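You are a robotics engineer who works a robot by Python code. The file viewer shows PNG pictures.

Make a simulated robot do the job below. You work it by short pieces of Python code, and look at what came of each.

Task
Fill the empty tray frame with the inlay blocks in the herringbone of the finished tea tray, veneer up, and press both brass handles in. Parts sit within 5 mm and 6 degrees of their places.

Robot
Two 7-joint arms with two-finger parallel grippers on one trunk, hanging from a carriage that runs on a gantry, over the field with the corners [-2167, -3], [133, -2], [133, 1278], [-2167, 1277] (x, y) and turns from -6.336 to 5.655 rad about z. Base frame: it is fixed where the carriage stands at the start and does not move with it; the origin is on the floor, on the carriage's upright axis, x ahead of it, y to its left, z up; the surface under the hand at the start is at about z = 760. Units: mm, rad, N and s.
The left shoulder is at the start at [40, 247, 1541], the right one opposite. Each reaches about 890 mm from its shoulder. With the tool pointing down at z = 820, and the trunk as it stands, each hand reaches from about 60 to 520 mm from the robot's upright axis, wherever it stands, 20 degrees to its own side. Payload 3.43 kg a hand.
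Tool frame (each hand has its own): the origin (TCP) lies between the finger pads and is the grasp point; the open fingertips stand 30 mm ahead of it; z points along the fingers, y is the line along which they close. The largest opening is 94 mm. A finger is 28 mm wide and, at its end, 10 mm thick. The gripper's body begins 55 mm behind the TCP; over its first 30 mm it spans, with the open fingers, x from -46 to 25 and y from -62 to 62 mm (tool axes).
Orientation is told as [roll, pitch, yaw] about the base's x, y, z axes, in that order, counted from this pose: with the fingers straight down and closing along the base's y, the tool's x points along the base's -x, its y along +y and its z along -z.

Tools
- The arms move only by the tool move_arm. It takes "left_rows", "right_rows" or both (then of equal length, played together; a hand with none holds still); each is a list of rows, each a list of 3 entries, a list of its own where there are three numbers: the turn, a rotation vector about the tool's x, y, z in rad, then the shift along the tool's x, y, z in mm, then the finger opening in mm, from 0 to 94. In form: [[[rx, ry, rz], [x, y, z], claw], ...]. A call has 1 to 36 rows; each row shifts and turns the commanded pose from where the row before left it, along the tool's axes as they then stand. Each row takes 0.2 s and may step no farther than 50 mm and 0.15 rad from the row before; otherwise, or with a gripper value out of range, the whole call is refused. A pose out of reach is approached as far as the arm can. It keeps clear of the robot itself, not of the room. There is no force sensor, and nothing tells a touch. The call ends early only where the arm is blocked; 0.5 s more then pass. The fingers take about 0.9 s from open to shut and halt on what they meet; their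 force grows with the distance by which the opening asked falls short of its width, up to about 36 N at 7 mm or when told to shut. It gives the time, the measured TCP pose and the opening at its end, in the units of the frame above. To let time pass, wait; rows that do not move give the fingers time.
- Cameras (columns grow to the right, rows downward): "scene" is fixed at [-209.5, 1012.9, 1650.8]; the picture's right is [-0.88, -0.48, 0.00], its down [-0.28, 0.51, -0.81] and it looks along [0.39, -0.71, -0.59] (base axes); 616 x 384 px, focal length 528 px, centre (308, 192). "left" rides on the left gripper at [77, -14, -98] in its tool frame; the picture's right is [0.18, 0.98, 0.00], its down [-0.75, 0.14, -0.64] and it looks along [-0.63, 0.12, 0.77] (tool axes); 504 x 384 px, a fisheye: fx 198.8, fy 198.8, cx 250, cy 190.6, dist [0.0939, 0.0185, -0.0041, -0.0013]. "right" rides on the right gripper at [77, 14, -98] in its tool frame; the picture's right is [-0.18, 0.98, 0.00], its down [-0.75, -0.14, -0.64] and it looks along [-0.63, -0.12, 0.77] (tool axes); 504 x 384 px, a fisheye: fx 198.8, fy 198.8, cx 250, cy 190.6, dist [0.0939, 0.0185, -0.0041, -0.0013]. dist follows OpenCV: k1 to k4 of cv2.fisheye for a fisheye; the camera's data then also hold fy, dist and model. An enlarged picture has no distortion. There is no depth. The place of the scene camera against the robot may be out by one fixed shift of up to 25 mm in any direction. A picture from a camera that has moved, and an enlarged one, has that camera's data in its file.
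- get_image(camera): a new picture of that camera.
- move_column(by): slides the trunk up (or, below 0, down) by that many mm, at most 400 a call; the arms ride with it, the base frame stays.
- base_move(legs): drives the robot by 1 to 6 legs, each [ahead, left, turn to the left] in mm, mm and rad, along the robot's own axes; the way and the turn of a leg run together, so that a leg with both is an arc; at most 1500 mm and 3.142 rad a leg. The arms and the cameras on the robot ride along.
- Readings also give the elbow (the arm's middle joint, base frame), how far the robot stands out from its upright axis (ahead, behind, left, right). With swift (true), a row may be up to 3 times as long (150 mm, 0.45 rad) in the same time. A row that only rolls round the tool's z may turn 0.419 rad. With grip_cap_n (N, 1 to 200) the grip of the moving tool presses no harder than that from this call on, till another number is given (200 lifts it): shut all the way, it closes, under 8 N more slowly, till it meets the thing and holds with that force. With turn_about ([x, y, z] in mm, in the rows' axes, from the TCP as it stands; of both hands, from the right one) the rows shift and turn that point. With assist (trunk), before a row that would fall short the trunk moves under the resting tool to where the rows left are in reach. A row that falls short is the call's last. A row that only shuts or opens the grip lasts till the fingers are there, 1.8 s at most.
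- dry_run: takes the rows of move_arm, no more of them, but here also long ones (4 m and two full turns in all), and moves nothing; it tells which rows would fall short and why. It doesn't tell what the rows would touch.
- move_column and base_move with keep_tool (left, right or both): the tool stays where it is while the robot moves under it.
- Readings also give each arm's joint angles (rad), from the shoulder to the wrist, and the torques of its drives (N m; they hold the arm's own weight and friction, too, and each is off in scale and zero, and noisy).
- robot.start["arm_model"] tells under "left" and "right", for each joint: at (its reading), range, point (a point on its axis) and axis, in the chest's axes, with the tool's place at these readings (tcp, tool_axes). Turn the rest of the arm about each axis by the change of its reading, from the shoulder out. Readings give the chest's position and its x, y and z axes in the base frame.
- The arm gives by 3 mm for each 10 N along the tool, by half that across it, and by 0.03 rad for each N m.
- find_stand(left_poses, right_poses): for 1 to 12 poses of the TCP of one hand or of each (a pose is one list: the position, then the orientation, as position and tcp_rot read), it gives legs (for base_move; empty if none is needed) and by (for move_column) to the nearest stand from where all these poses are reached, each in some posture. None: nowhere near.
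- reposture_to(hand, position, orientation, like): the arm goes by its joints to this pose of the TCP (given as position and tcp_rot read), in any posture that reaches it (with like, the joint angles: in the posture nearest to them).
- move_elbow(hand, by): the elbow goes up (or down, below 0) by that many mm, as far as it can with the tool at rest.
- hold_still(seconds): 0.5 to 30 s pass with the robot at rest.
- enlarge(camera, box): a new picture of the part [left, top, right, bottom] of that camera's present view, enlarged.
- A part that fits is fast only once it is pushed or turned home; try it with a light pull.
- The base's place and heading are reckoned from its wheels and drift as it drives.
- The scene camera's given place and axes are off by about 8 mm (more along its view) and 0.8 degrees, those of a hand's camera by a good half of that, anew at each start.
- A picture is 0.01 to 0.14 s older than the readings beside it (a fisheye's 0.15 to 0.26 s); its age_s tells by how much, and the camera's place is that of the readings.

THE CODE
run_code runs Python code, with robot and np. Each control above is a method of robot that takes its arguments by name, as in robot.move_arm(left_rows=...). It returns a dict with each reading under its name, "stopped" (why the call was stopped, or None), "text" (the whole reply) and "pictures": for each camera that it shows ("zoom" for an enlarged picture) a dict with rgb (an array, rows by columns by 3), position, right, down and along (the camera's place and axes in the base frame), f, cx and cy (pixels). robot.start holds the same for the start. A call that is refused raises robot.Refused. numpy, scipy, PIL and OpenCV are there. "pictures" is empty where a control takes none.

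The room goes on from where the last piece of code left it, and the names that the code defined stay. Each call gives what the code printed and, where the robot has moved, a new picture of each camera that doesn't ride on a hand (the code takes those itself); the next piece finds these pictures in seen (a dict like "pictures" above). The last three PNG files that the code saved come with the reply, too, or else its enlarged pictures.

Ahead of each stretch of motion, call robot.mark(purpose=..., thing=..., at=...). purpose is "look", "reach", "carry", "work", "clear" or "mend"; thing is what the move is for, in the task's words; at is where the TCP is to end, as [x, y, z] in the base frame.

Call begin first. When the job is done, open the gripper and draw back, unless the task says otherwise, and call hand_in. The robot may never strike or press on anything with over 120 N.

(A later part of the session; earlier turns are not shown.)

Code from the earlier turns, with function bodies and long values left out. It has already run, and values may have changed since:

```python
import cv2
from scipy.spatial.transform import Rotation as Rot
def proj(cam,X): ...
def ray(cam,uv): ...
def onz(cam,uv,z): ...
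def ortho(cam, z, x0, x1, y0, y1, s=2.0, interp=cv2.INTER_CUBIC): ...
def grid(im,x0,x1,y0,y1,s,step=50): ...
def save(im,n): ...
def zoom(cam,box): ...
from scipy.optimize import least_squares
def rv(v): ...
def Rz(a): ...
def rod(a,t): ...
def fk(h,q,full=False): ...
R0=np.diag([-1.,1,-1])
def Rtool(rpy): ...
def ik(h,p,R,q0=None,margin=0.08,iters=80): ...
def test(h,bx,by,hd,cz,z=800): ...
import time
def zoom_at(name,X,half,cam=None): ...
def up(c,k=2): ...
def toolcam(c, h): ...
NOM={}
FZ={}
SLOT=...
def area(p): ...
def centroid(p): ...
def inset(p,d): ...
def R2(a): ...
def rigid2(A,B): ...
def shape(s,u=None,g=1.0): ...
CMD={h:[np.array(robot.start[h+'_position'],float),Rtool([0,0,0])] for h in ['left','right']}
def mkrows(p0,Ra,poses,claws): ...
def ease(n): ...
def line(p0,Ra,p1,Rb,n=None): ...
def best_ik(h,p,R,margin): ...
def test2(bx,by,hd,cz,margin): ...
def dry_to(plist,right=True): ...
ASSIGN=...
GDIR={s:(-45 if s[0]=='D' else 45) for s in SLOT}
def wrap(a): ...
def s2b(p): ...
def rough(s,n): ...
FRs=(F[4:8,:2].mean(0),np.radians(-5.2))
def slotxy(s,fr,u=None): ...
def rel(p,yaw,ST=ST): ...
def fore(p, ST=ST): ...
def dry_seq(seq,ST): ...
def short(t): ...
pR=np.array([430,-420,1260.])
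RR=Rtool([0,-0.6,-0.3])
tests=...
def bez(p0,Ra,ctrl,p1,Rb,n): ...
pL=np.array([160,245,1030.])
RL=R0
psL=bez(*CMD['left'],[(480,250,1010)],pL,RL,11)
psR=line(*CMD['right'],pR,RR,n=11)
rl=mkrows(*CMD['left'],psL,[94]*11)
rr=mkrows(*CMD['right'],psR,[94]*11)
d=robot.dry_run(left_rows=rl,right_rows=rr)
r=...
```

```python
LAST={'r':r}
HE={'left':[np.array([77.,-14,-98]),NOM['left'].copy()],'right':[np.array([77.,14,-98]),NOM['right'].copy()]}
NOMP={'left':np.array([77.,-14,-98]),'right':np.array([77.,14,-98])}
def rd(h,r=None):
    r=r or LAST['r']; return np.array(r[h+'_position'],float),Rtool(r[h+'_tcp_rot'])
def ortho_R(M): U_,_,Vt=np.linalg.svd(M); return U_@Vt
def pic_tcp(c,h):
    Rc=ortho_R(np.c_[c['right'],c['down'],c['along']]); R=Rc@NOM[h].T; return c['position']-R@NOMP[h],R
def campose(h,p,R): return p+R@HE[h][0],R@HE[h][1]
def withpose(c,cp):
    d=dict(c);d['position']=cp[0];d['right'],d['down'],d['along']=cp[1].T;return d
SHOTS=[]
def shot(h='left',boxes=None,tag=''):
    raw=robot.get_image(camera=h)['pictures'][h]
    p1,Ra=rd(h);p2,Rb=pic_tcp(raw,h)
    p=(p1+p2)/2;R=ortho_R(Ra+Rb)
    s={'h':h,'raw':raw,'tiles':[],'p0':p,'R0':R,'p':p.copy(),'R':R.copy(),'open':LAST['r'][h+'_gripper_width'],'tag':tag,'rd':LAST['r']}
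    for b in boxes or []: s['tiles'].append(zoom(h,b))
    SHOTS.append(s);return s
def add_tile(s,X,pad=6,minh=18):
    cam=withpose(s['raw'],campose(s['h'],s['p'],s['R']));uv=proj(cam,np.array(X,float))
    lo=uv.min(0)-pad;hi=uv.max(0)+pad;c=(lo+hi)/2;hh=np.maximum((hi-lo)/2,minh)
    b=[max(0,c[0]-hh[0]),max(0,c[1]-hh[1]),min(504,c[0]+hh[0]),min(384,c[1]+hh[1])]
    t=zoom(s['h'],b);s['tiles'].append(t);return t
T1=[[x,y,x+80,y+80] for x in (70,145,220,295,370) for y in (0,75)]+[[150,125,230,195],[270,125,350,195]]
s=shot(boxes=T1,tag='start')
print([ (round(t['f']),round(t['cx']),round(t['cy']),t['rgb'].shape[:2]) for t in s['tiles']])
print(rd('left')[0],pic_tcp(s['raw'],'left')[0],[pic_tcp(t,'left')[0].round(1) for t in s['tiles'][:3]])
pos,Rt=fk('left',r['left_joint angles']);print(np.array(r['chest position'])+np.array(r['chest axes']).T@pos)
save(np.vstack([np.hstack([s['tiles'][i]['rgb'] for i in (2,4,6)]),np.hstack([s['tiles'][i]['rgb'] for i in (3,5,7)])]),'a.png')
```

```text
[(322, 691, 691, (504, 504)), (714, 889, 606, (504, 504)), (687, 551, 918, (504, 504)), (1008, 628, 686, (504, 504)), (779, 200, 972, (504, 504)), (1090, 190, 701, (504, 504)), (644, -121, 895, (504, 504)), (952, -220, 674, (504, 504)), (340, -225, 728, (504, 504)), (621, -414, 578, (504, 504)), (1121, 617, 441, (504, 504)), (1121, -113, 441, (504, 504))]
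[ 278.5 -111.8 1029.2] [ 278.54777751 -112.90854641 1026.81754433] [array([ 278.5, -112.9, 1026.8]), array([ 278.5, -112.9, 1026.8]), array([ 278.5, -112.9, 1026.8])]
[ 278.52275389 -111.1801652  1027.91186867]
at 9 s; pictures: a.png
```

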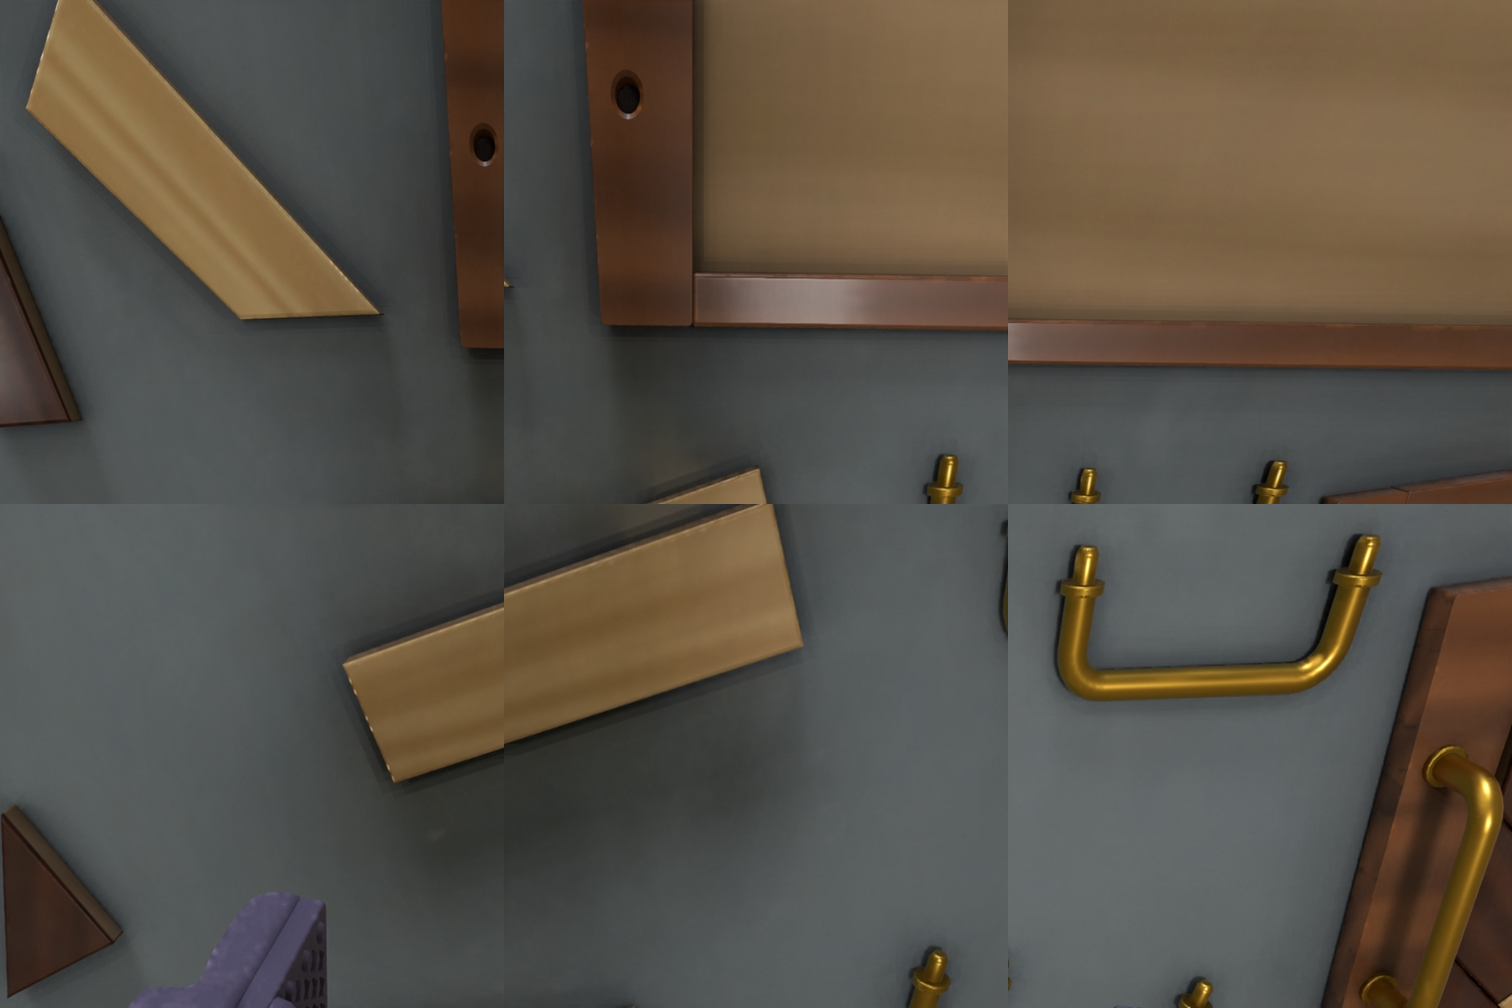

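```python
robot.mark(purpose='reach',thing='inlay block (dark corner triangle)',at=[278,-112,893])
r=robot.move_column(by=-135);LAST['r']=r;print(r['text'])
s=shot(boxes=T1,tag='low')
save(up(s['raw']),'a.png')
print(rd('left')[0],pic_tcp(s['raw'],'left')[0])
pos,Rt=fk('left',r['left_joint angles']);print(np.array(r['chest position'])+np.array(r['chest axes']).T@pos)
```

```text
t: 11.4
left_position: [279.9, -112.2, 893.8]
left_tcp_rot: [0.0, 0.001, -1.831]
left_gripper_width: 94.1
left_joint angles: [-0.262, -0.098, 0.157, 1.963, -0.419, -1.702, 0.239]
left_joint torques: [4.5, -1.0, 1.19, 4.81, 0.14, 0.15, 0.02]
left_elbow: [340.1, 240.8, 1071.6]
right_position: [-281.4, -149.0, 1026.2]
right_tcp_rot: [0.0, -0.314, -1.931]
right_gripper_width: 86.5
right_joint angles: [0.154, 0.058, 0.003, 1.873, 0.173, -1.717, -0.072]
right_joint torques: [13.45, 2.72, -0.98, 9.89, -0.2, 0.55, 0.09]
right_elbow: [-164.9, 229.0, 1075.2]
trunk travel left (down, up): [-558.0, 223.0]
robot x, y, heading: [126.2, 279.0, -1.829]
stands out: [545.0, 94.0, 315.0, 342.0]
chest position: [125.5, 279.2, 1404.8]
chest axes: [[-0.2577, -0.9662, 0.0], [0.9662, -0.2577, 0.0001], [0.0, 0.0, 1.0]]
[ 279.9 -112.2  893.8] [ 278.07990677 -110.23652376  892.75062128]
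[ 279.94992609 -111.26856232  892.95473506]
at 11 s; pictures: scene, a.png
```

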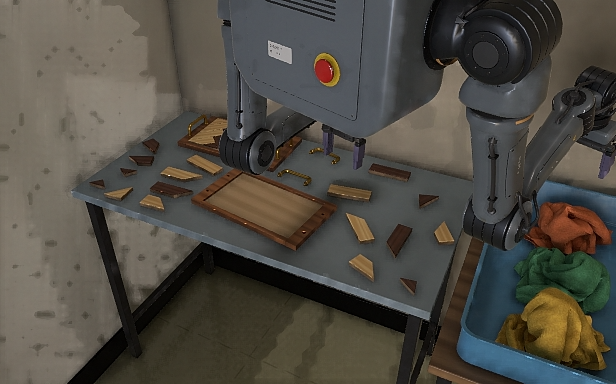

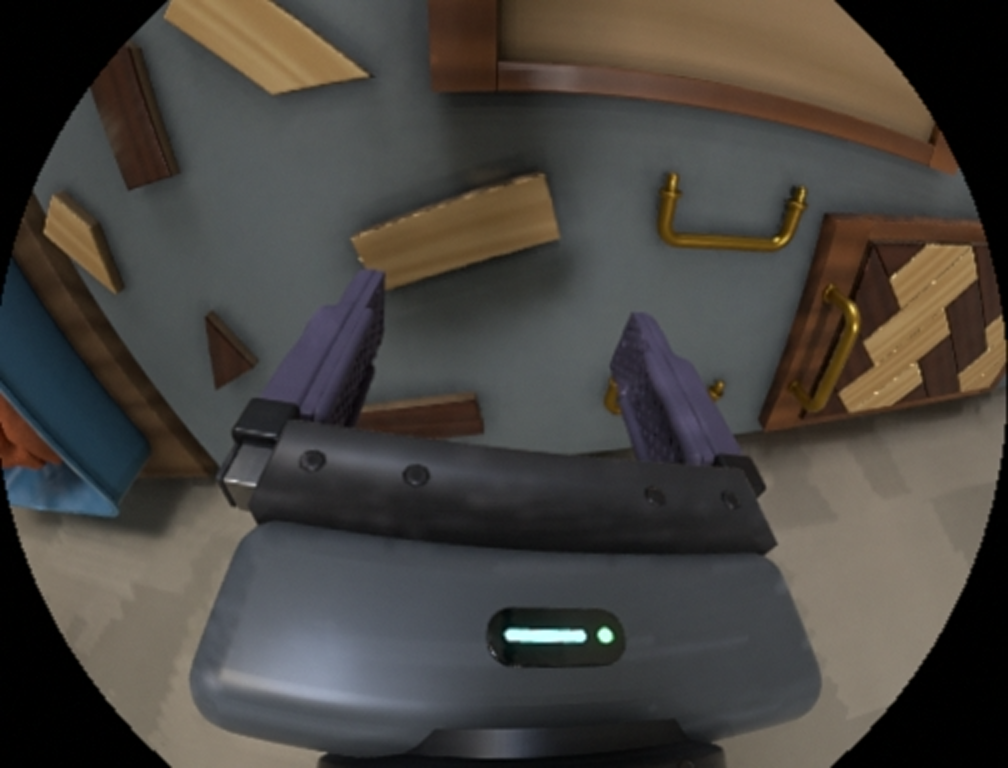

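```python
from scipy.ndimage import gaussian_filter1d, map_coordinates
G=dict(zt=760.,t=12.,u=28.7,g=1.0,Lo=354.,Wo=199.,Li=288.,Wi=173.,hr=16.,hf=9.,b=0.8,bf=0.6)
OBJ={}
for s_,n in ASSIGN:
    t,th=rough(s_,n); OBJ[n]={'slot':s_,'pose':np.r_[s2b(t),th],'on':'table'}
OBJ['frame']={'pose':np.r_[s2b(FRs[0]),FRs[1]]}
def rect(a,b): return np.array([[-a,-b],[a,-b],[a,b],[-a,b]])/2
def rings(n,G=G,pose=None,inner=False):
    o=OBJ[n];pose=o['pose'] if pose is None else pose
    if n=='frame':
        if inner: p=rect(G['Li'],G['Wi']);z0=G['zt']+G['hf'];b=-G['bf']
        else: p=rect(G['Lo'],G['Wo']);z0=G['zt'];b=G['bf']
        z1=G['zt']+G['hr']
    else:
        p=shape(o['slot'],G['u'],G['g']);b=G['b']
        z0={'table':G['zt'],'frame':G['zt']+G['hf'],'hand':0}[o['on']];z1=z0+G['t']
    out={}
    for lv,q,z in (('bot',p,z0),('mid',p,z1-abs(b)),('top',inset(p,b),z1)):
        if n!='frame' and o['on']=='hand':
            X=np.c_[q,np.full(len(q),z-G['t'])]; out[lv]=X@(R0@rv([pose[4],pose[5],0])@Rz(pose[2])).T+[pose[0],pose[1],pose[3]]   # tool frame; pose[3]: z of the top face
        else: out[lv]=np.c_[q@R2(pose[2]).T+pose[:2],np.full(len(q),z)]
    return out
def planes_of(bot,top):
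    up_=top[0]-bot[0];up_/=np.linalg.norm(up_);N=[up_,-up_];D=[up_@top[0],-up_@bot[0]];c=bot.mean(0)
    for i in range(len(bot)):
        n=np.cross(bot[(i+1)%len(bot)]-bot[i],up_);n/=np.linalg.norm(n)
        if n@(bot[i]-c)<0:n=-n
        N.append(n);D.append(n@bot[i])
    return np.array(N),np.array(D)
def boxpl(lo,hi,p=np.zeros(3),R=np.eye(3)):
    N=np.vstack([np.eye(3),-np.eye(3)]);D=np.r_[hi,-np.array(lo,float)];Nw=N@R.T;return Nw,D+Nw@p
def hit(pl,C,X,m=0.):
    N,D=pl;a=(D+m-N@C);d=(X-C)@N.T
    with np.errstate(divide='ignore',invalid='ignore'): t=a/d
    tin=np.where(d<0,t,-np.inf).max(1);tout=np.where(d>0,t,np.inf).min(1)
    return (np.maximum(tin,0)<np.minimum(tout,1.0))
def grip_pl(s):
    w=s['open']/2;out=[boxpl([-50,-66,-130],[27,66,-54],s['p'],s['R'])]
    for lo,hi in (([-14.3,w-0.3,-5],[14.3,w+10.5,30.3]),([-16,w-1.5,-56],[16,w+17,8]),([-19,w-1,-60],[19,w+20,-38])):
        out.append(boxpl(lo,hi,s['p'],s['R']));out.append(boxpl([lo[0],-hi[1],lo[2]],[hi[0],-lo[1],hi[2]],s['p'],s['R']))
    return out
def wrings(n,s,inner=False):
    r_=rings(n,G,None,inner)
    if n!='frame' and OBJ[n]['on']=='hand': r_={k:v@s['R'].T+s['p'] for k,v in r_.items()}
    return r_
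def occluders(s):
    out={}
    for n in OBJ:
        if n=='frame':
            x,y,th=OBJ[n]['pose'];p=np.array([x,y,G['zt']]);R=Rz(th)
            for k,(lo,hi) in enumerate([([-G['Lo']/2,-G['Wo']/2,0],[-G['Li']/2,G['Wo']/2,G['hr']]),([G['Li']/2,-G['Wo']/2,0],[G['Lo']/2,G['Wo']/2,G['hr']]),([-G['Li']/2,-G['Wo']/2,0],[G['Li']/2,-G['Wi']/2,G['hr']]),([-G['Li']/2,G['Wi']/2,0],[G['Li']/2,G['Wo']/2,G['hr']])]):
                out[('frame',k)]=boxpl(lo,hi,p,R)
        else:
            r_=wrings(n,s);up_=r_['mid'][0]-r_['bot'][0];out[(n,0)]=planes_of(r_['bot'],r_['mid']+up_/np.linalg.norm(up_)*0.4)
    return out
def tile_xy(t,dc):
    z=np.maximum(dc[...,2],1e-6);return np.stack([t['cx']-0.5+t['f']*dc[...,0]/z,t['cy']-0.5+t['f']*dc[...,1]/z],-1)
def sample(s,dc):
    # dc: (N,M,3) camera-frame points; the sharpest tile that holds the whole profile
    out=np.zeros(dc.shape,np.float32);res=np.zeros(len(dc))
    for t in s['tiles']:
        uv=tile_xy(t,dc);H,W=t['rgb'].shape[:2]
        ok=((uv[...,0]>2)&(uv[...,0]<W-3)&(uv[...,1]>2)&(uv[...,1]<H-3)).all(1)
        rr=np.linalg.norm(uv[:,-1]-uv[:,0],axis=1);ok&=rr>res
        if ok.any():
            if 'fl' not in t: t['fl']=t['rgb'].astype(np.float32)
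            u=uv[ok].astype(np.float32);out[ok]=cv2.remap(t['fl'],u[...,0],u[...,1],cv2.INTER_CUBIC);res[ok]=rr[ok]
    return out,res
def f_chroma(c): return (c[...,0]-c[...,2])/(c[...,0]+c[...,2]+25)
def f_red(c): return (c[...,0]-c[...,1])/(c[...,0]+c[...,1]+25)
def f_lum(c): return np.log(c[...,0]+c[...,1]+25)*0.25
def edge_list(n,s,inner=False):
    C=campose(s['h'],s['p'],s['R'])[0];r_=wrings(n,s,inner);out=[];k=len(r_['bot'])
    up_=r_['mid'][0]-r_['bot'][0];up_/=np.linalg.norm(up_)
    for i in range(k):
        a,b=r_['mid'][i],r_['mid'][(i+1)%k];e=(b-a)/np.linalg.norm(b-a);nrm=np.cross(e,up_)*(-1 if inner else 1)
        d=(C-a)@nrm;hgt=(C-a)@up_
        lv='bot' if d>0 else ('mid' if -d<hgt else 'top')
        out.append((i,lv,nrm,d/hgt))
    return r_,out
def measure(s,names,w=2.0,step=2.0,occ=None,skip=None):
    C,Rc=campose(s['h'],s['p'],s['R']);occ=occ or occluders(s);gp=grip_pl(s) if s['h']!='scene' else [];M=[]
    for n in names:
      for inner in ([False,True] if n=='frame' else [False]):
        r_,el=edge_list(n,s,inner);k=len(r_['bot'])
        for i,lv,nrm,slope in el:
            a,b=r_[lv][i],r_[lv][(i+1)%k];L=np.linalg.norm(b-a);e=(b-a)/L
            ts=np.arange(2.5,L-2.5,step*(2 if n=='frame' else 1));X=a+ts[:,None]*e
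            v=X-C;dist=np.linalg.norm(v,axis=1);m=np.cross(a-C,e);m/=np.linalg.norm(m)
            upv=r_['mid'][0]-r_['bot'][0];upv/=np.linalg.norm(upv)
            if m@(nrm+(upv*0.001))<0:m=-m
            ss=np.linspace(-w,w,41);Pp=X[:,None]+ss[None,:,None]*m
            ok=np.ones(len(X),bool)
            for j in (0,20,40):
                for g_ in gp: ok&=~hit(g_,C,Pp[:,j],1.2)
                for key,pl in occ.items():
                    if key[0]!=n: ok&=~hit(pl,C,Pp[:,j],0.0)
            if n=='frame':
                for key,pl in occ.items():
                    if key[0]=='frame': ok&=~hit(pl,C,X+m*1.0+upv*0.5,-0.7)
            if not ok.any(): continue
            Pp=Pp[ok];dist=dist[ok];col,res=sample(s,(Pp-C)@Rc);pxmm=res/(2*w);g_=pxmm>0.7
            if not g_.any(): continue
            col=col[g_];Pp=Pp[g_];pxmm=pxmm[g_];dist=dist[g_]
            on=OBJ[n].get('on')
            if n=='frame': f=f_red(col) if inner else f_chroma(col)+f_red(col)
            elif on=='table' or s.get('bg')=='table': f=f_chroma(col)
            else: f=None
            ds=ss[1]-ss[0];sig=max(0.7/np.median(pxmm)/ds,0.8)
            gc=np.linalg.norm(gaussian_filter1d(col,sig,axis=1,order=1,mode='nearest'),axis=2)
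            if f is None: sc=gc/(col.mean((1,2))[:,None]+20);thr=0.03
            else: sc=-gaussian_filter1d(f,sig*1.3,axis=1,order=1,mode='nearest');thr=0.012
            j=sc[:,1:-1].argmax(1)+1;ar=np.arange(len(j));pk=sc[ar,j]*sig*2.5
            if f is not None:
                near=np.abs(np.arange(41)[None]-j[:,None])<=max(1.5*sig,1);g2=np.where(near,gc,0);j2=np.clip(g2.argmax(1),1,39);use=gc
            else: j2=j;use=gc
            y0,y1,y2=use[ar,j2-1],use[ar,j2],use[ar,j2+1];den=y0-2*y1+y2
            off=np.where(den<-1e-9,np.clip(0.5*(y0-y2)/np.where(den<-1e-9,den,-1),-1,1),0)
            good=(pk>thr*2)&(j>1)&(j<39)
            if good.sum()<3: continue
            sj=ss[j2]+off*ds;Q=Pp[:,20]+sj[:,None]*m;dc=(Q-C)@Rc;dc/=np.linalg.norm(dc,axis=1,keepdims=True)
            M.append(dict(s=s,n=n,inner=inner,i=i,lv=lv,rays=dc[good],dist=dist[good],pxmm=pxmm[good],off=sj[good],sgn=np.sign(m@np.cross(a-C,b-C)),slope=slope))
    return M
def overlay(s,names,M=None,ti=None,k=1):
    C,Rc=campose(s['h'],s['p'],s['R']);ims=[]
    for t in ([s['tiles'][i] for i in ti] if ti is not None else s['tiles']):
        im=cv2.resize(t['rgb'],None,fx=k,fy=k,interpolation=cv2.INTER_CUBIC)
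        for n in names:
          for inner in ([False,True] if n=='frame' else [False]):
            r_,el=edge_list(n,s,inner);kk=len(r_['bot'])
            for i,lv,_,_ in el:
                X=np.linspace(r_[lv][i],r_[lv][(i+1)%kk],60);dc=(X-C)@Rc;uv=(tile_xy(t,dc)+0.5)*k-0.5
                for (u,v),z in zip(uv,dc[:,2]):
                    if z>1 and 0<=u<im.shape[1]-1 and 0<=v<im.shape[0]-1: im[int(round(v)),int(round(u))]=(0,255,255)
        for m in M or []:
            if m['s'] is s:
                for u,v in (tile_xy(t,m['rays'])+0.5)*k-0.5:
                    if 0<=u<im.shape[1]-1 and 0<=v<im.shape[0]-1: im[int(round(v)),int(round(u))]=(255,0,255)
        ims.append(im)
    return ims
def mosaic(ims,nc=3):
    h=max(i.shape[0] for i in ims);w=max(i.shape[1] for i in ims);nr=(len(ims)+nc-1)//nc
    out=np.zeros((nr*h,nc*w,3),np.uint8)
    for k,i in enumerate(ims): out[k//nc*h:k//nc*h+i.shape[0],k%nc*w:k%nc*w+i.shape[1]]=i
    return out
def sortho(s,z,x0,x1,y0,y1,sc=2.0,th=0,org=(0,0)):
    C,Rc=campose(s['h'],s['p'],s['R'])
    xs=x0+np.arange(int((x1-x0)*sc))/sc; ys=y1-np.arange(int((y1-y0)*sc))/sc
    X,Y=np.meshgrid(xs,ys);XY=np.stack([X,Y],-1)@R2(th).T+org;W_=np.concatenate([XY,np.full(X.shape+(1,),z)],-1);dc=(W_-C)@Rc
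    uv=(proj(withpose(s['raw'],(C,Rc)),W_)-0.5).astype(np.float32);out=cv2.remap(s['raw']['rgb'],uv[...,0],uv[...,1],cv2.INTER_CUBIC)
    for t in sorted(s['tiles'],key=lambda t:t['f']):
        uv=tile_xy(t,dc).astype(np.float32);H,W=t['rgb'].shape[:2];ok=(uv[...,0]>1)&(uv[...,0]<W-2)&(uv[...,1]>1)&(uv[...,1]<H-2)
        out[ok]=cv2.remap(t['rgb'],uv[...,0],uv[...,1],cv2.INTER_CUBIC)[ok]
    return out
def drawmodel(im,x0,y1,sc,names=None,th=0,org=(0,0)):
    for n in names or OBJ:
        if n!='frame' and OBJ[n]['on']=='hand': continue
        for inner in ([False,True] if n=='frame' else [False]):
            q=(rings(n,G,None,inner)['mid'][:,:2]-org)@R2(th);cv2.polylines(im,[np.round(np.c_[(q[:,0]-x0)*sc,(y1-q[:,1])*sc]*16).astype(np.int32)],True,(0,255,255),1,cv2.LINE_AA,4)
    return im
box=(-80,680,-340,120)
for k,nm in ((0,'a.png'),(1,'b.png')):
    save(grid(drawmodel(sortho(SHOTS[k],772,*box,1.9),box[0],box[3],1.9),*box,1.9),nm)
```

```text
at 11 s; pictures: a.png, b.png
```

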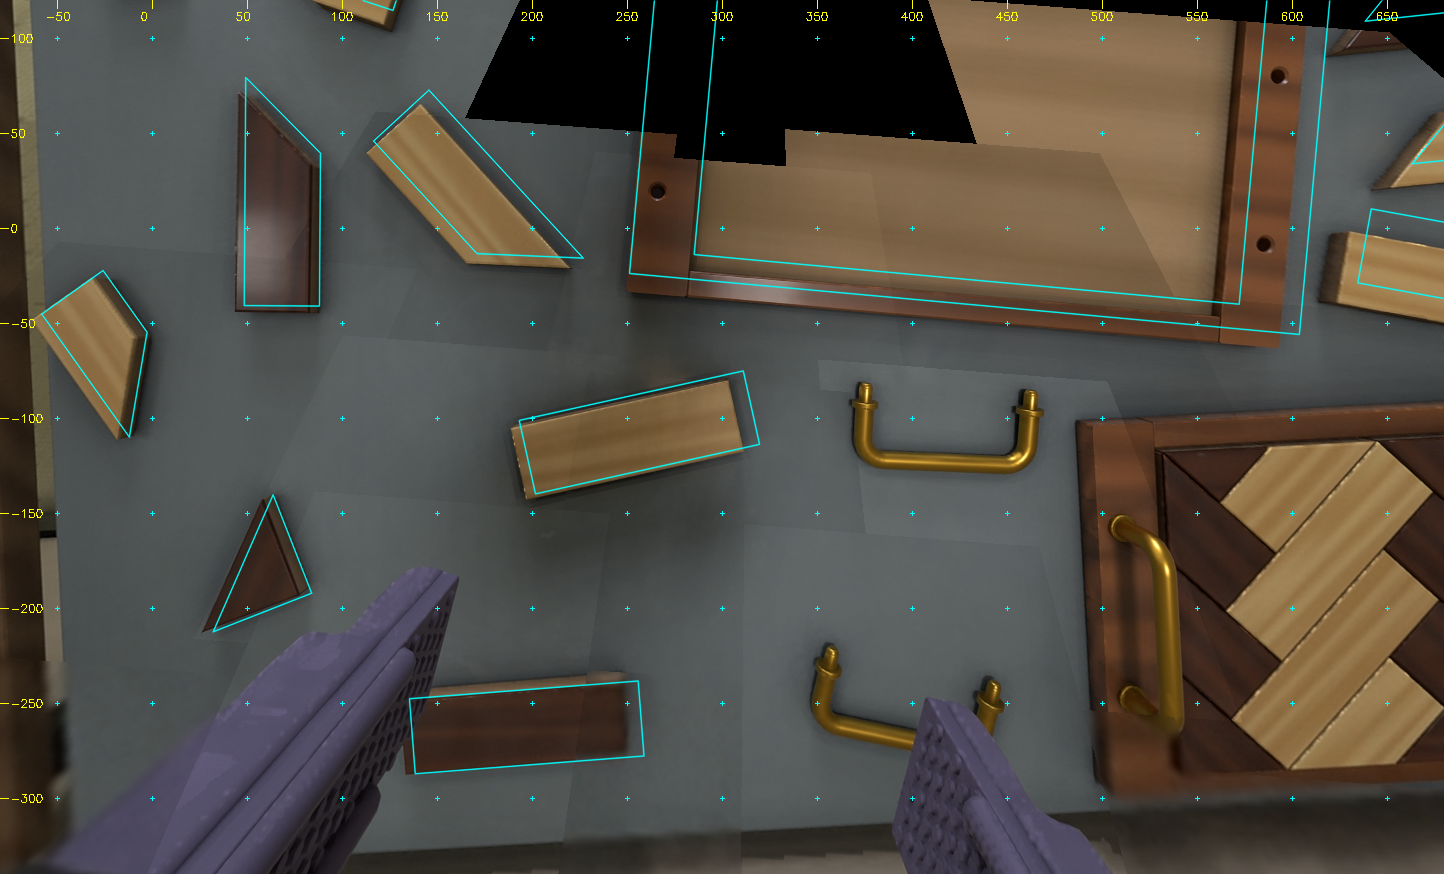

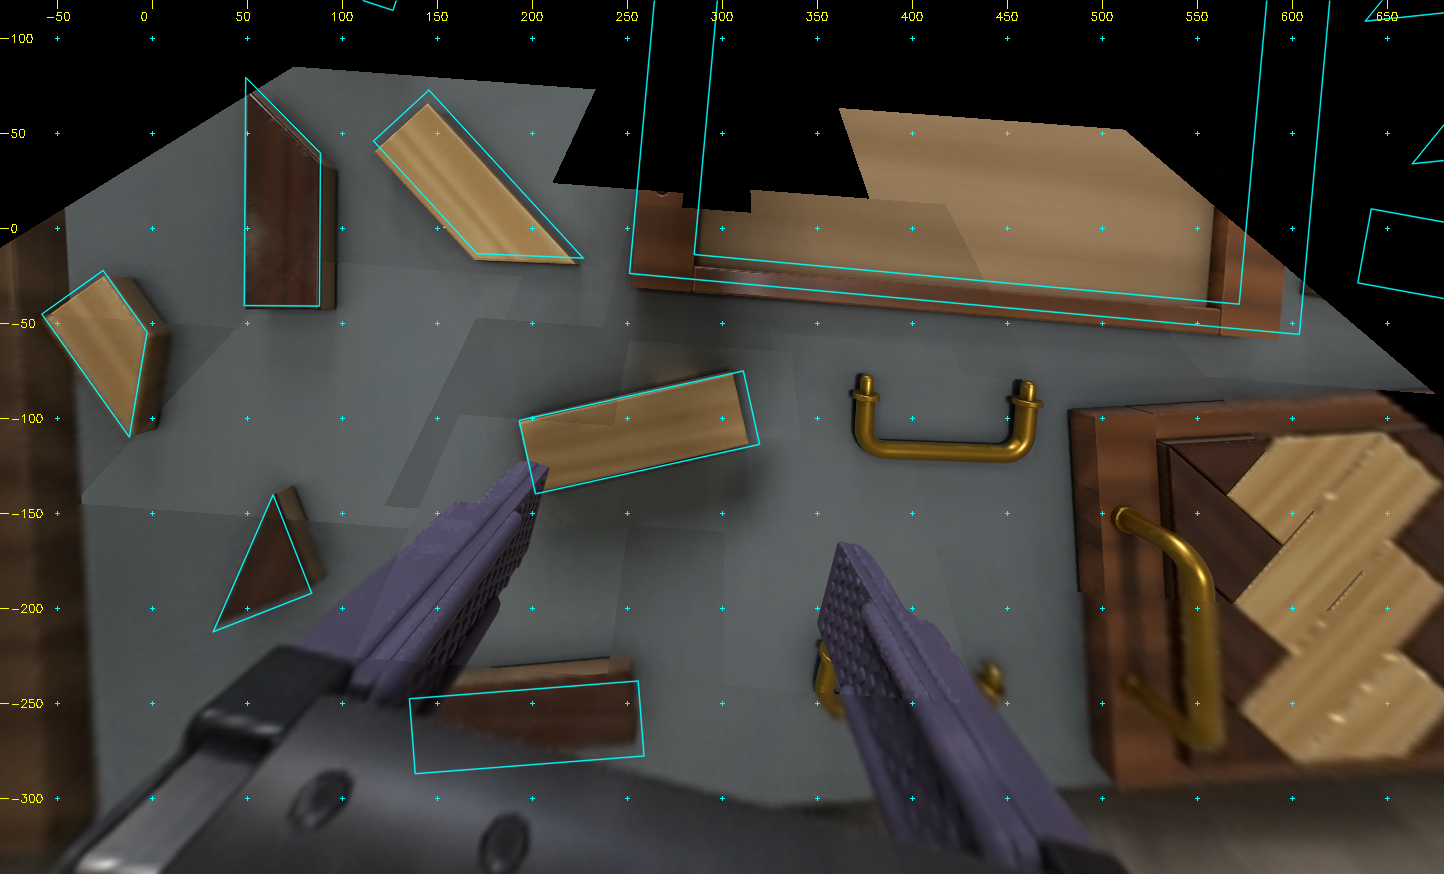

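```python
HE0={h:[NOMP[h].copy(),NOM[h].copy()] for h in NOM}
GP=dict(zt=(760,8),t=(12,3),u=(28.5,1),g=(1.0,0.3),Lo=(352,6),Wo=(198,5),Li=(286,6),Wi=(172,4),hr=(16,4),hf=(9,4),b=(0.8,0.15),bf=(0.6,0.2),fb=(0.2,0.4),fx=(14,0.3))
G['fb']=0.2;G['fx']=14.
FM=[]  # finger edge measurements: (hand, kind, sy, opening, rays)
def solve(M,objs=(),shots=(),gl=(),he=None,sp=0.7,sr=0.0012,verbose=True,extra=None,hand_dof=None):
    idx=[];x0=[]
    for n in objs:
        for j in (range(3) if len(OBJ[n]['pose'])==3 else (hand_dof or range(6))): idx.append(('o',n,j));x0.append(OBJ[n]['pose'][j])
    for k in gl: idx.append(('g',k,0));x0.append(G[k])
    for si,s in enumerate(shots):
        d=np.r_[s['p']-s['p0'],Rot.from_matrix(s['R']@s['R0'].T).as_rotvec()]
        for j in range(6): idx.append(('s',si,j));x0.append(d[j])
    if he:
        d=np.r_[HE[he][0]-HE0[he][0],Rot.from_matrix(HE[he][1]@HE0[he][1].T).as_rotvec()]
        for j in range(6): idx.append(('h',he,j));x0.append(d[j])
    x0=np.array(x0)
    sc=np.array([0.01 if (a=='o' and j in (2,4,5)) or (a in 'sh' and j>=3) else 1. for a,_,j in idx])
    # each edge is reduced to a robust line fit: two rays
    red=[]
    for m in M:
        if 'two' not in m:
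            r_=m['rays'];wt=np.ones(len(r_));sg=np.sqrt((0.15/m['pxmm'])**2+0.03**2)
            for _ in range(6):
                nn=np.linalg.svd(r_*(wt*m['dist']/sg)[:,None],full_matrices=False)[2][2];e=(r_@nn)*m['dist'];wt=1/np.sqrt(1+(e/(1.5*sg+0.03))**2)**2
            inl=np.abs(e)<3*sg+0.1;m['inl']=inl.mean();m['two']=None
            if inl.sum()>=3 and inl.mean()>0.45:
                q=r_[inl];q=q-np.outer(q@nn,nn);k=len(q);a,b=int(k*0.15),k-1-int(k*0.15)
                pm=np.median(m['pxmm']);sig=np.sqrt((0.12/pm)**2+0.06**2+np.mean(e[inl]**2)*2/k+(0.3/k)**2)
                m['two']=(q[[a,b]],m['dist'][inl][[a,b]],sig)
        if m['two'] is not None: red.append(m)
    def apply(x):
        ds={};dh=np.zeros(6)
        for (a,n,j),v in zip(idx,x):
            if a=='o':OBJ[n]['pose'][j]=v
            elif a=='g':G[n]=v
            elif a=='s':ds.setdefault(n,np.zeros(6))[j]=v
            else:dh[j]=v
        for si,d in ds.items(): s=shots[si];s['p']=s['p0']+d[:3];s['R']=rv(d[3:])@s['R0']
        if he: HE[he]=[HE0[he][0]+dh[:3],rv(dh[3:])@HE0[he][1]]
        return ds,dh
    def res(x,raw=False):
        ds,dh=apply(x);out=[];cache={};cc={};ee=[]
        for m in red:
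            s=m['s'];n=m['n'];key=(n,m['inner'])
            if key not in cache: cache[key]=rings(n,G,None,m['inner'])
            q=cache[key][m['lv']]
            if n!='frame' and OBJ[n]['on']=='hand': C,Rc=HE[s['h']]
            else:
                if id(s) not in cc: cc[id(s)]=campose(s['h'],s['p'],s['R'])
                C,Rc=cc[id(s)]
            a=q[m['i']]-C;b=q[(m['i']+1)%len(q)]-C;nn=np.array([a[1]*b[2]-a[2]*b[1],a[2]*b[0]-a[0]*b[2],a[0]*b[1]-a[1]*b[0]]);nn/=np.sqrt(nn@nn)
            e=(m['two'][0]@(Rc.T@nn))*m['two'][1]*m['sgn'];ee.append(e);z=e/m['two'][2]
            out.append(np.sign(z)*np.sqrt(2*4*np.log1p(z*z/(2*4))) if rob else z)
        if raw: return ee
        for si,d in ds.items(): out.append(d[:3]/shots[si].get('sp',sp));out.append(d[3:]/shots[si].get('sr',sr))
        for k in gl: out.append([(G[k]-GP[k][0])/GP[k][1]])
        for n in objs:
            if len(OBJ[n]['pose'])==6: out.append(OBJ[n]['pose'][4:]/0.03)
        if he:
            out.append(dh[:3]/4);out.append(dh[3:]/0.01);C,Rc=HE[he]
            for hh,kind,sy,op,rays in FM:
                if hh!=he: continue
                y=sy*(op/2+G['fb'])
                a,b=(np.array([14,y,30.]),np.array([-14,y,30.])) if kind=='in' else (np.array([G['fx'],y,30.]),np.array([G['fx'],y+sy*8,30.]))
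                nn=np.cross(a-C,b-C);nn/=np.linalg.norm(nn);out.append(rays@(Rc.T@nn)*150/0.08)
        if extra: out.append(extra())
        return np.concatenate(out)
    rob=False
    e0=res(x0,True)
    if np.median(np.abs(e0))>0.5: x0=least_squares(res,x0,x_scale=sc,max_nfev=6,loss='soft_l1',f_scale=8).x
    rob=True
    sol=least_squares(res,x0,x_scale=sc,max_nfev=25);ee=res(sol.x,True)
    for m,e in zip(red,ee): m['e']=e
    try: sd=np.sqrt(np.diag(np.linalg.inv(sol.jac.T@sol.jac+1e-9*np.eye(len(x0)))))
    except Exception: sd=np.zeros(len(x0))
    SD={k:v for k,v in zip(idx,sd)}
    if verbose:
        print('edges',len(red),'of',len(M),'median |e|',np.median(np.abs(ee)).round(3),'max',np.max(np.abs(ee)).round(2))
        if gl: print({k:(round(float(G[k]),2),round(float(SD[('g',k,0)]),2)) for k in gl})
        if he: print('HE',(HE[he][0]-HE0[he][0]).round(2),np.degrees(Rot.from_matrix(HE[he][1]@HE0[he][1].T).as_rotvec()).round(2),'sd',np.array([SD[('h',he,j)] for j in range(6)]).round(4))
    return SD
# rough fix from the overlay
for n,d in {'dlt_n':(-2,-5),'llt_n':(-3,-6),'st_b':(-2,-2),'dmt':(-3,-1),'lr_n':(-5,-2),'dr':(-4,2),'frame':(-5,-7)}.items(): OBJ[n]['pose'][:2]+=d
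G.update(u=28.3,Li=283,Wi=171,Lo=348,Wo=195)
N1=['dlt_n','llt_n','st_b','dmt','lr_n','dr','frame']
t0=time.time()
for w in (7,4,2,1.2):
    M=sum([measure(s,N1,w=w) for s in SHOTS],[])
    solve(M,N1,SHOTS,['zt','t','u','Lo','Li','hr','hf'],'left')
print(time.time()-t0)
for k,nm in ((0,'a.png'),(1,'b.png')):
    save(grid(drawmodel(sortho(SHOTS[k],G['zt']+G['t'],*box,1.9),box[0],box[3],1.9),*box,1.9),nm)
```

```text
edges 48 of 49 median |e| 0.086 max 1.88
{'zt': (757.93, 3.9), 't': (11.48, 0.13), 'u': (27.91, 0.17), 'Lo': (346.04, 2.21), 'Li': (282.48, 1.82), 'hr': (16.17, 0.75), 'hf': (8.66, 0.74)}
HE [-0.11  0.06 -0.47] [-0.48  0.58  0.01] sd [3.9994e+00 3.9993e+00 3.5984e+00 1.7000e-03 1.3000e-03 1.0000e-02]
edges 49 of 50 median |e| 0.07 max 1.81
{'zt': (757.4, 3.89), 't': (11.59, 0.12), 'u': (27.99, 0.17), 'Lo': (345.74, 2.21), 'Li': (282.29, 1.83), 'hr': (16.71, 0.69), 'hf': (9.19, 0.68)}
HE [-0.19  0.05 -0.57] [-0.44  0.5   0.01] sd [3.9994e+00 3.9994e+00 3.5983e+00 1.5000e-03 1.2000e-03 1.0000e-02]
edges 50 of 50 median |e| 0.09 max 1.71
{'zt': (757.1, 3.9), 't': (11.64, 0.12), 'u': (28.01, 0.17), 'Lo': (343.94, 2.19), 'Li': (281.03, 1.81), 'hr': (19.41, 0.72), 'hf': (11.79, 0.71)}
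HE [-0.11  0.09 -0.71] [-0.58  0.57  0.01] sd [3.9995e+00 3.9995e+00 3.5985e+00 1.5000e-03 1.2000e-03 1.0000e-02]
edges 51 of 51 median |e| 0.075 max 1.15
{'zt': (757.45, 3.89), 't': (11.72, 0.12), 'u': (27.97, 0.17), 'Lo': (344.58, 2.19), 'Li': (281.34, 1.81), 'hr': (17.92, 0.68), 'hf': (10.44, 0.67)}
HE [-0.15  0.08 -0.61] [-0.46  0.56  0.01] sd [3.9995e+00 3.9995e+00 3.5981e+00 1.5000e-03 1.2000e-03 1.0000e-02]
6.096012115478516
at 11 s; pictures: a.png, b.png
```

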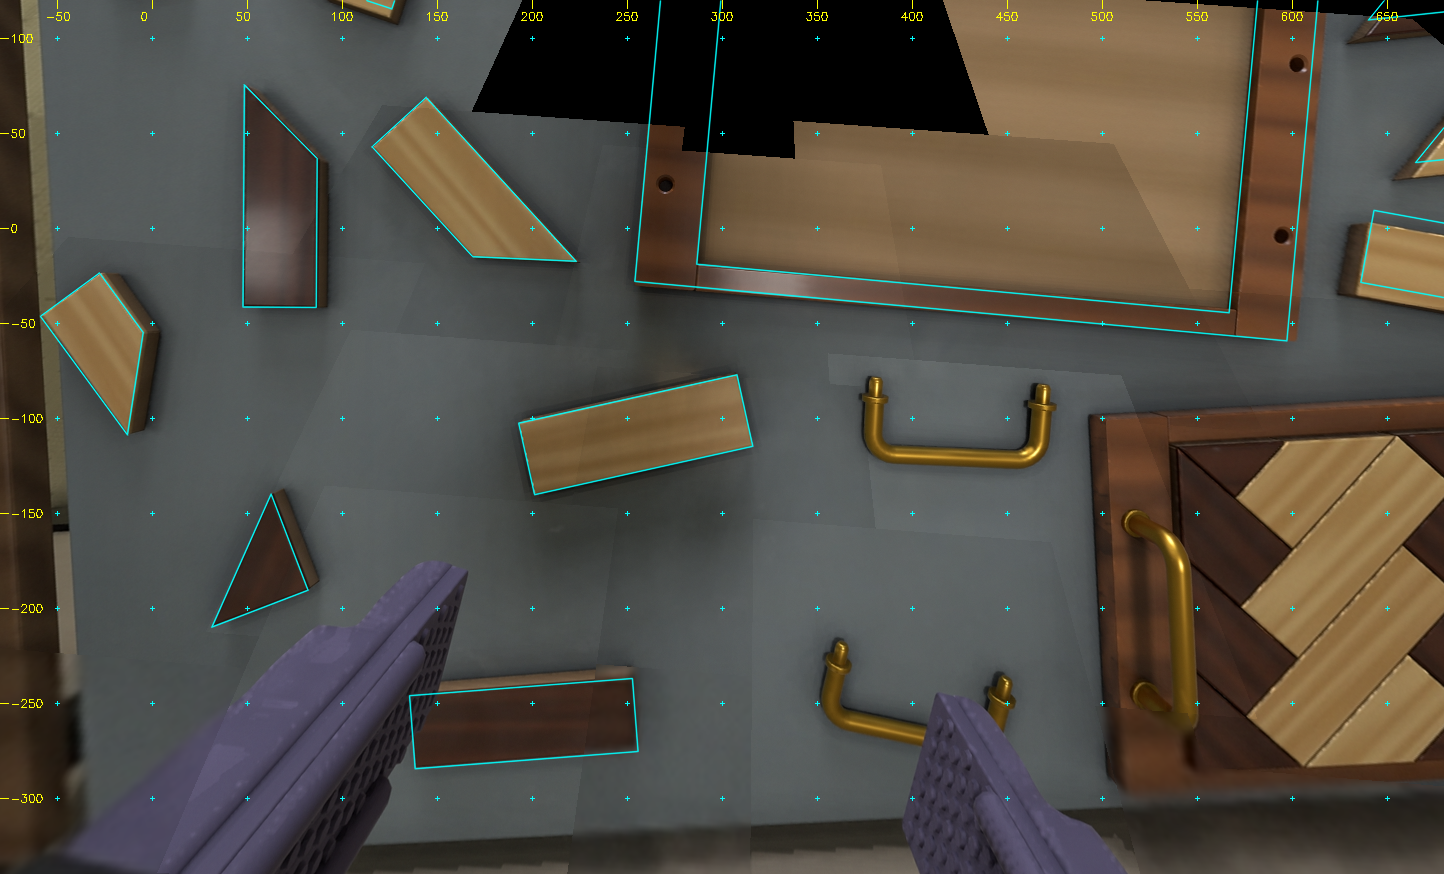

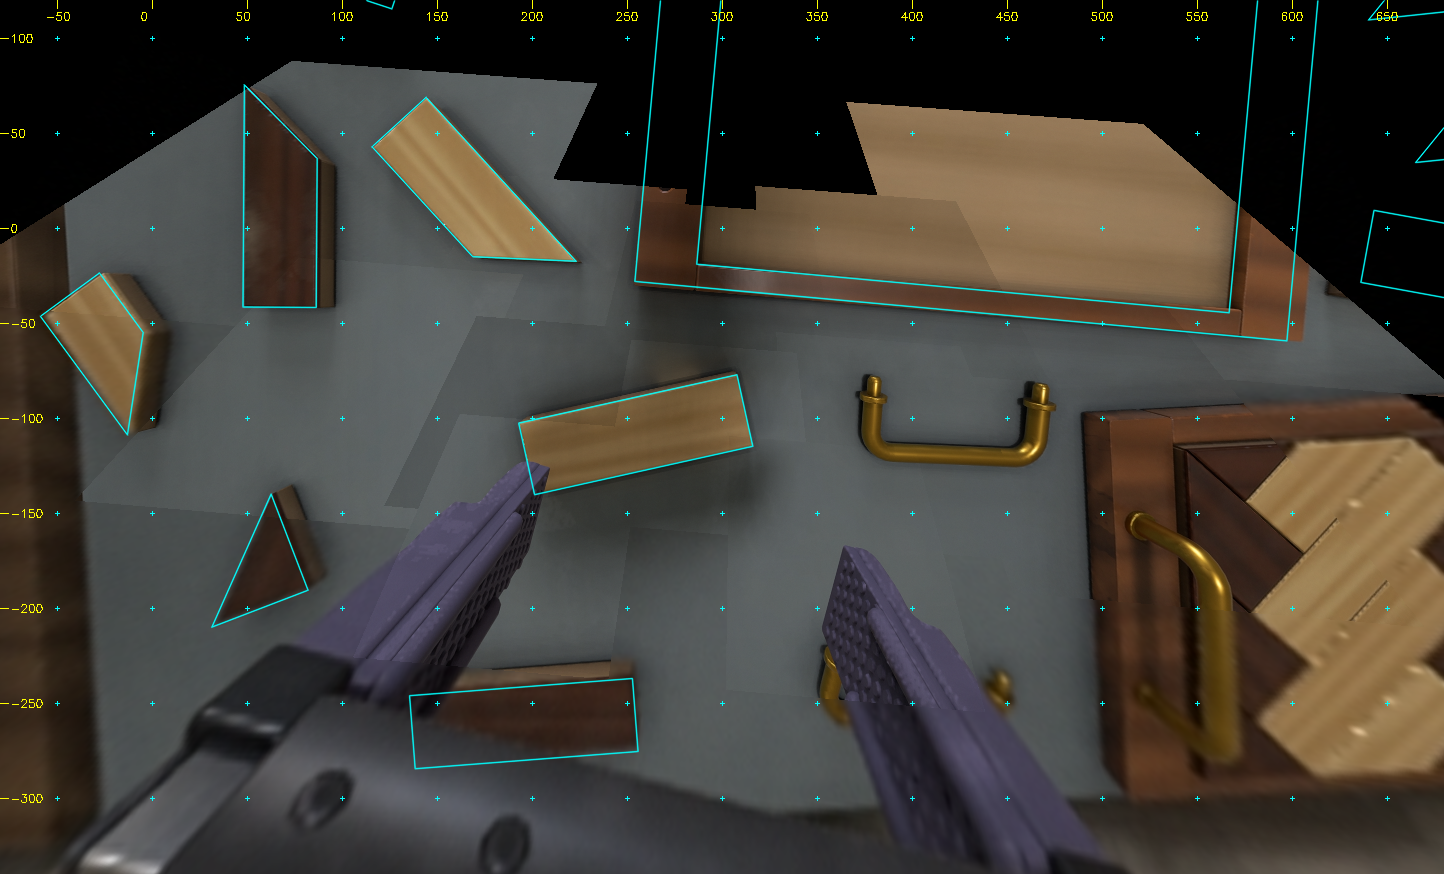

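```python
def finger_meas(tile,h,sy,op,w=1.5,show=False,kinds=('in','fr')):
    C,Rc=HE[h];y=sy*(op/2+G['fb']);out=[];im=up(tile,1.5).copy()
    for kind in kinds:
        if kind=='in': X=np.c_[np.linspace(-11,11,30),np.full(30,y),np.full(30,30.)];e=np.array([1.,0,0]);o=np.array([0,-sy,1.])
        else: X=np.c_[np.full(20,G['fx']),y+sy*np.linspace(1.2,3.0,20),np.full(20,30.)];e=np.array([0,1.,0]);o=np.array([1,0,1.])
        m=np.cross(X[0]-C,e);m/=np.linalg.norm(m);m*=np.sign(m@o)
        ss=np.linspace(-w,w,61);Pp=X[:,None]+ss[None,:,None]*m
        col,res=sample({'tiles':[tile]},(Pp-C)@Rc);col=col[res>0];Pp=Pp[res>0]
        if len(col)<8: continue
        f=(col[...,2]+col[...,0]-2*col[...,1]+0.7*(col[...,2]-col[...,0]))/(col.sum(-1)+30);sig=0.15/(ss[1]-ss[0])
        sc=-gaussian_filter1d(f,sig,axis=1,order=1,mode='nearest');gc=np.linalg.norm(gaussian_filter1d(col,sig*0.7,axis=1,order=1,mode='nearest'),axis=2)
        j=sc.argmax(1);near=np.abs(np.arange(61)[None]-j[:,None])<=2*sig;j=np.where(near,gc,0).argmax(1);sj=ss[j];k=np.arange(len(sj))
        from scipy.stats import theilslopes
        a,b=(theilslopes(sj,k)[:2] if kind=='in' else (0,np.median(sj)))
        Q=Pp[[0,-1],30]+(b+a*k[[0,-1]])[:,None]*m;dc=(Q-C)@Rc;dc/=np.linalg.norm(dc,axis=1,keepdims=True)
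        out.append((h,kind,sy,op,dc if kind=='in' else dc[:1]))
        if show:
            print(kind,sy,op,(b+a*k[[0,-1]]).round(2),np.median(np.abs(sj-b-a*k)).round(2))
            for u,v in (tile_xy(tile,dc)+0.5)*1.5-0.5: cv2.drawMarker(im,(int(round(u)),int(round(v))),(255,255,0),cv2.MARKER_CROSS,9,1)
    return out,im
# rough start from the clicked tip corners
clk=[(-1,14,(498,128)),(-1,-14,(504,495)),(1,14,(429,117)),(1,-14,(285,441))]
def f_(x):
    o=[]
    for sy,xx,uv in clk:
        t=FZ[('left',sy,94)];dc=(np.array([xx,sy*47.2,30])-x)@HE['left'][1];o.append((tile_xy(t,dc)+0.5)*1.5-uv)
    return np.concatenate(o)
so=least_squares(f_,NOMP['left']);print(so.x,so.fun.round(1))
dC=so.x-HE['left'][0];HE['left'][0]=so.x.copy()
dw=SHOTS[0]['R']@dC;G['zt']+=dw[2]
for n in N1: OBJ[n]['pose'][:2]+=dw[:2]
ims=[]
for sy in (-1,1):
    o,im=finger_meas(FZ[('left',sy,94)],'left',sy,94.0,show=True);FM+=o;ims.append(im)
save(np.hstack(ims),'a.png')
for w in (2,1.2):
    M=sum([measure(s,N1,w=w) for s in SHOTS],[])
    solve(M,N1,SHOTS,['zt','t','u','Lo','Li','hr','hf','fb','fx'],'left')
```

```text
[  77.34035635  -18.44079962 -102.28442458] [ 4.  -5.6 -0.9  2.   2.5 -3.1 -6.6  8. ]
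in -1 94.0 [ 0.09 -0.09] 0.02
fr -1 94.0 [-0.55 -0.55] 0.0
in 1 94.0 [0.02 0.08] 0.02
fr 1 94.0 [-0.1 -0.1] 0.0
edges 50 of 50 median |e| 0.088 max 1.86
{'zt': (760.25, 2.15), 't': (11.36, 0.12), 'u': (28.06, 0.17), 'Lo': (344.35, 2.16), 'Li': (281.22, 1.78), 'hr': (18.92, 0.72), 'hf': (11.35, 0.7), 'fb': (0.06, 0.38), 'fx': (14.0, 0.3)}
HE [ 0.64 -4.22 -3.9 ] [-0.55  0.55  0.27] sd [0.6166 0.3218 1.0714 0.0015 0.0012 0.0014]
edges 48 of 48 median |e| 0.063 max 1.05
{'zt': (761.25, 2.15), 't': (11.87, 0.12), 'u': (27.93, 0.17), 'Lo': (343.83, 2.15), 'Li': (280.57, 1.77), 'hr': (17.59, 0.73), 'hf': (10.28, 0.72), 'fb': (0.05, 0.38), 'fx': (14.0, 0.3)}
HE [ 0.62 -3.56 -4.05] [-0.34  0.58  0.37] sd [0.6167 0.3273 1.0727 0.0015 0.0012 0.0014]
at 11 s; pictures: a.png
```

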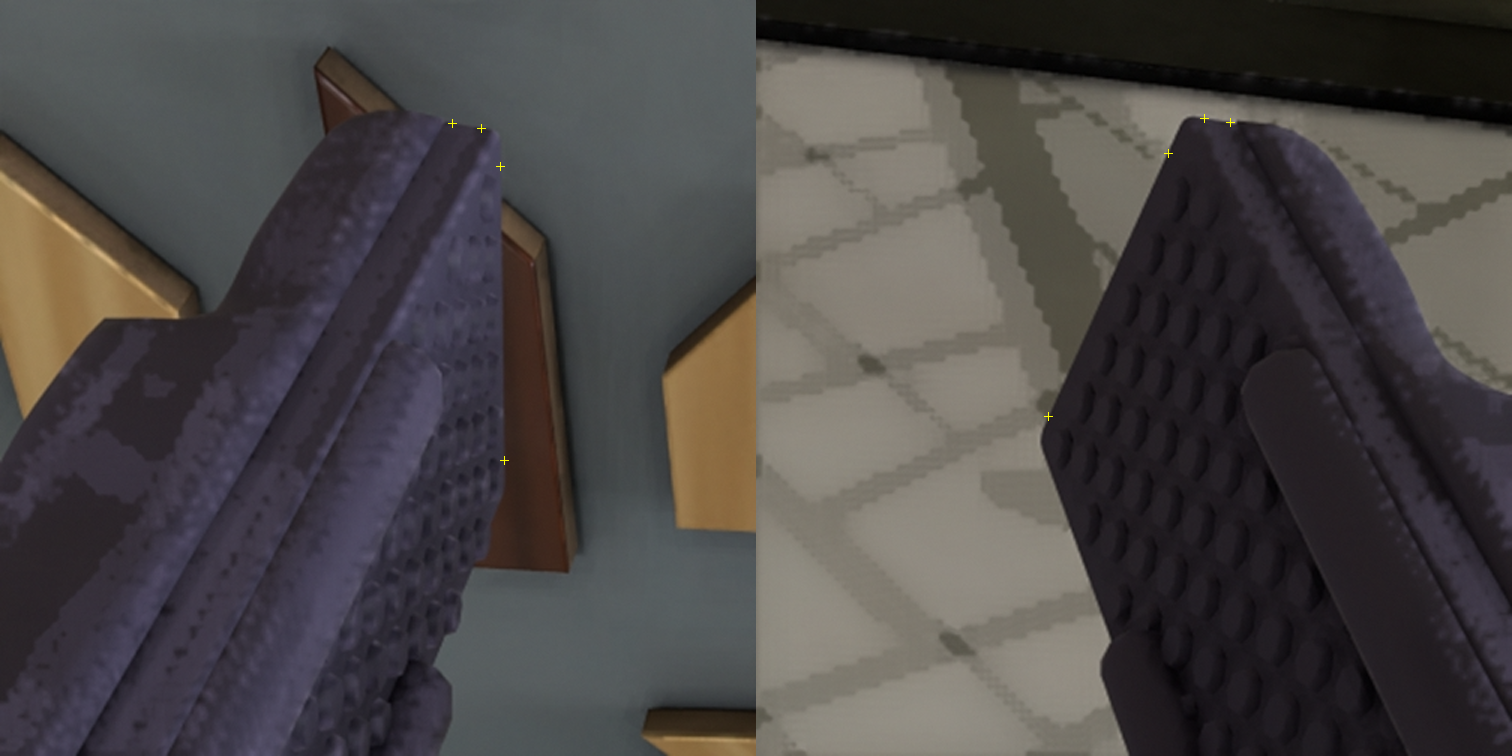

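```python
ST=(125.5,279.3,-1.831,1405)
CMD['left']=[np.array([279.0,-111.5,893.1]),Rtool([0,0.0005,-1.831])]
CMD['right']=[np.array([-281.4,-148.3,1026.]),Rtool([0,-0.314,-1.931])]
def grasp_local(s):
    p=shape(s,G['u'],G['g']);a=np.radians(GDIR[s]);d=np.array([np.cos(a),np.sin(a)]);n=np.array([-d[1],d[0]])
    pn=p@n;pd=p@d;al=0.
    if len(p)==4 and abs(area(SLOT[s])-3)<1e-6: al=-6*np.sign(pd.max()+pd.min())
    return d*al+n*(pn.max()+pn.min())/2,pn.max()-pn.min()
def slotpose(s):
    f=OBJ['frame']['pose'];return np.r_[slotxy(s,(f[:2],f[2]),G['u']),f[2]]
HANDPTS=np.array([[x,y,z] for x in(-48,27) for y in(-64,64) for z in(-55,-130)]+[[100,y,z] for y in(-40,40) for z in(-75,-130)]+[[x,y,30] for x in(-14,14) for y in(-57,57)]+[[x,y,-220] for x in(-55,55) for y in(-55,55)],float)
def room_margin(p,R):
    X=HANDPTS@R.T+p
    return min((X[:,1]-(-345+0.044*(X[:,0]-400))).min(),((1018-0.044*(X[:,1]+30))-X[:,0]).min())
def yaw_of(R): return np.arctan2(-R[1,0],-R[0,0])
def Ry(y): return Rz(y)@R0
def j7(p,yaw):
    for cz in (1405,1340):
        try: f,q=fore(p,(ST[0],ST[1],ST[2],cz));return wrap(yaw-f)
        except TypeError: pass
def opts(s,n):
    gl,_=grasp_local(s);o=OBJ[n]['pose'];sp=slotpose(s);out=[]
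    for flip in ([0,np.pi] if abs(area(SLOT[s])-6)<1e-6 else [0]):
      for k in (0,np.pi):
        y0=o[2]+flip+np.radians(GDIR[s])+k;y1=sp[2]+np.radians(GDIR[s])+k
        p0=o[:2]+R2(o[2]+flip)@gl;p1=sp[:2]+R2(sp[2])@gl
        a,b=j7(p0,y0),j7(p1,y1)
        out.append(dict(flip=flip,k=k,y0=wrap(y0),y1=wrap(y1),a=a,b=b,wm=room_margin(np.r_[p0,800],Ry(y0))))
    return out
for s_,n in ASSIGN:
    print(s_,n,[ (round(np.degrees(o['a'])),round(np.degrees(o['b'])),'yaw',round(np.degrees(o['y0'])),round(np.degrees(o['y1'])),'wall',round(o['wm'])) for o in opts(s_,n)])
```

```text
D4 dmt [(-146, 81, 'yaw', 66, -51, 'wall', 74), (34, -99, 'yaw', -114, 129, 'wall', 107)]
D3 ds2 [(12, 84, 'yaw', -19, -51, 'wall', 28), (-168, -96, 'yaw', 161, 129, 'wall', -8)]
D2 ds1 [(-125, 89, 'yaw', -153, -51, 'wall', 35), (55, -91, 'yaw', 27, 129, 'wall', 70)]
D1 t1 [(164, 134, 'yaw', -33, -6, 'wall', 429), (-16, -46, 'yaw', 147, 174, 'wall', 418)]
L1 st_b [(115, 166, 'yaw', -54, 39, 'wall', 237), (-65, -14, 'yaw', 126, -141, 'wall', 208)]
L2 lr_n [(143, 153, 'yaw', 12, 39, 'wall', 178), (-37, -27, 'yaw', -168, -141, 'wall', 174), (-37, 153, 'yaw', -168, 39, 'wall', 174), (143, -27, 'yaw', 12, -141, 'wall', 178)]
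L3 lr_f [(38, 152, 'yaw', -10, 39, 'wall', 239), (-142, -28, 'yaw', 170, -141, 'wall', 214), (-142, 152, 'yaw', 170, 39, 'wall', 214), (38, -28, 'yaw', -10, -141, 'wall', 239)]
L4 st_a [(176, 144, 'yaw', -18, 39, 'wall', 422), (-4, -36, 'yaw', 162, -141, 'wall', 426)]
D9 t3 [(32, 90, 'yaw', 15, -6, 'wall', 73), (-148, -90, 'yaw', -165, 174, 'wall', 33)]
D8 dlt_f [(-149, 38, 'yaw', -174, -51, 'wall', 203), (31, -142, 'yaw', 6, 129, 'wall', 247)]
Traceback (most recent call last):
  File "code24", line 32, in <module>
    print(s_,n,[ (round(np.degrees(o['a'])),round(np.degrees(o['b'])),'yaw',round(np.degrees(o['y0'])),round(np.degrees(o['y1'])),'wall',round(o['wm'])) for o in opts(s_,n)])
                        ~~~~~~~~~~^^^^^^^^
TypeError: loop of ufunc does not support argument 0 of type NoneType which has no callable degrees method
at 11 s; pictures: none, as the robot has not moved
```

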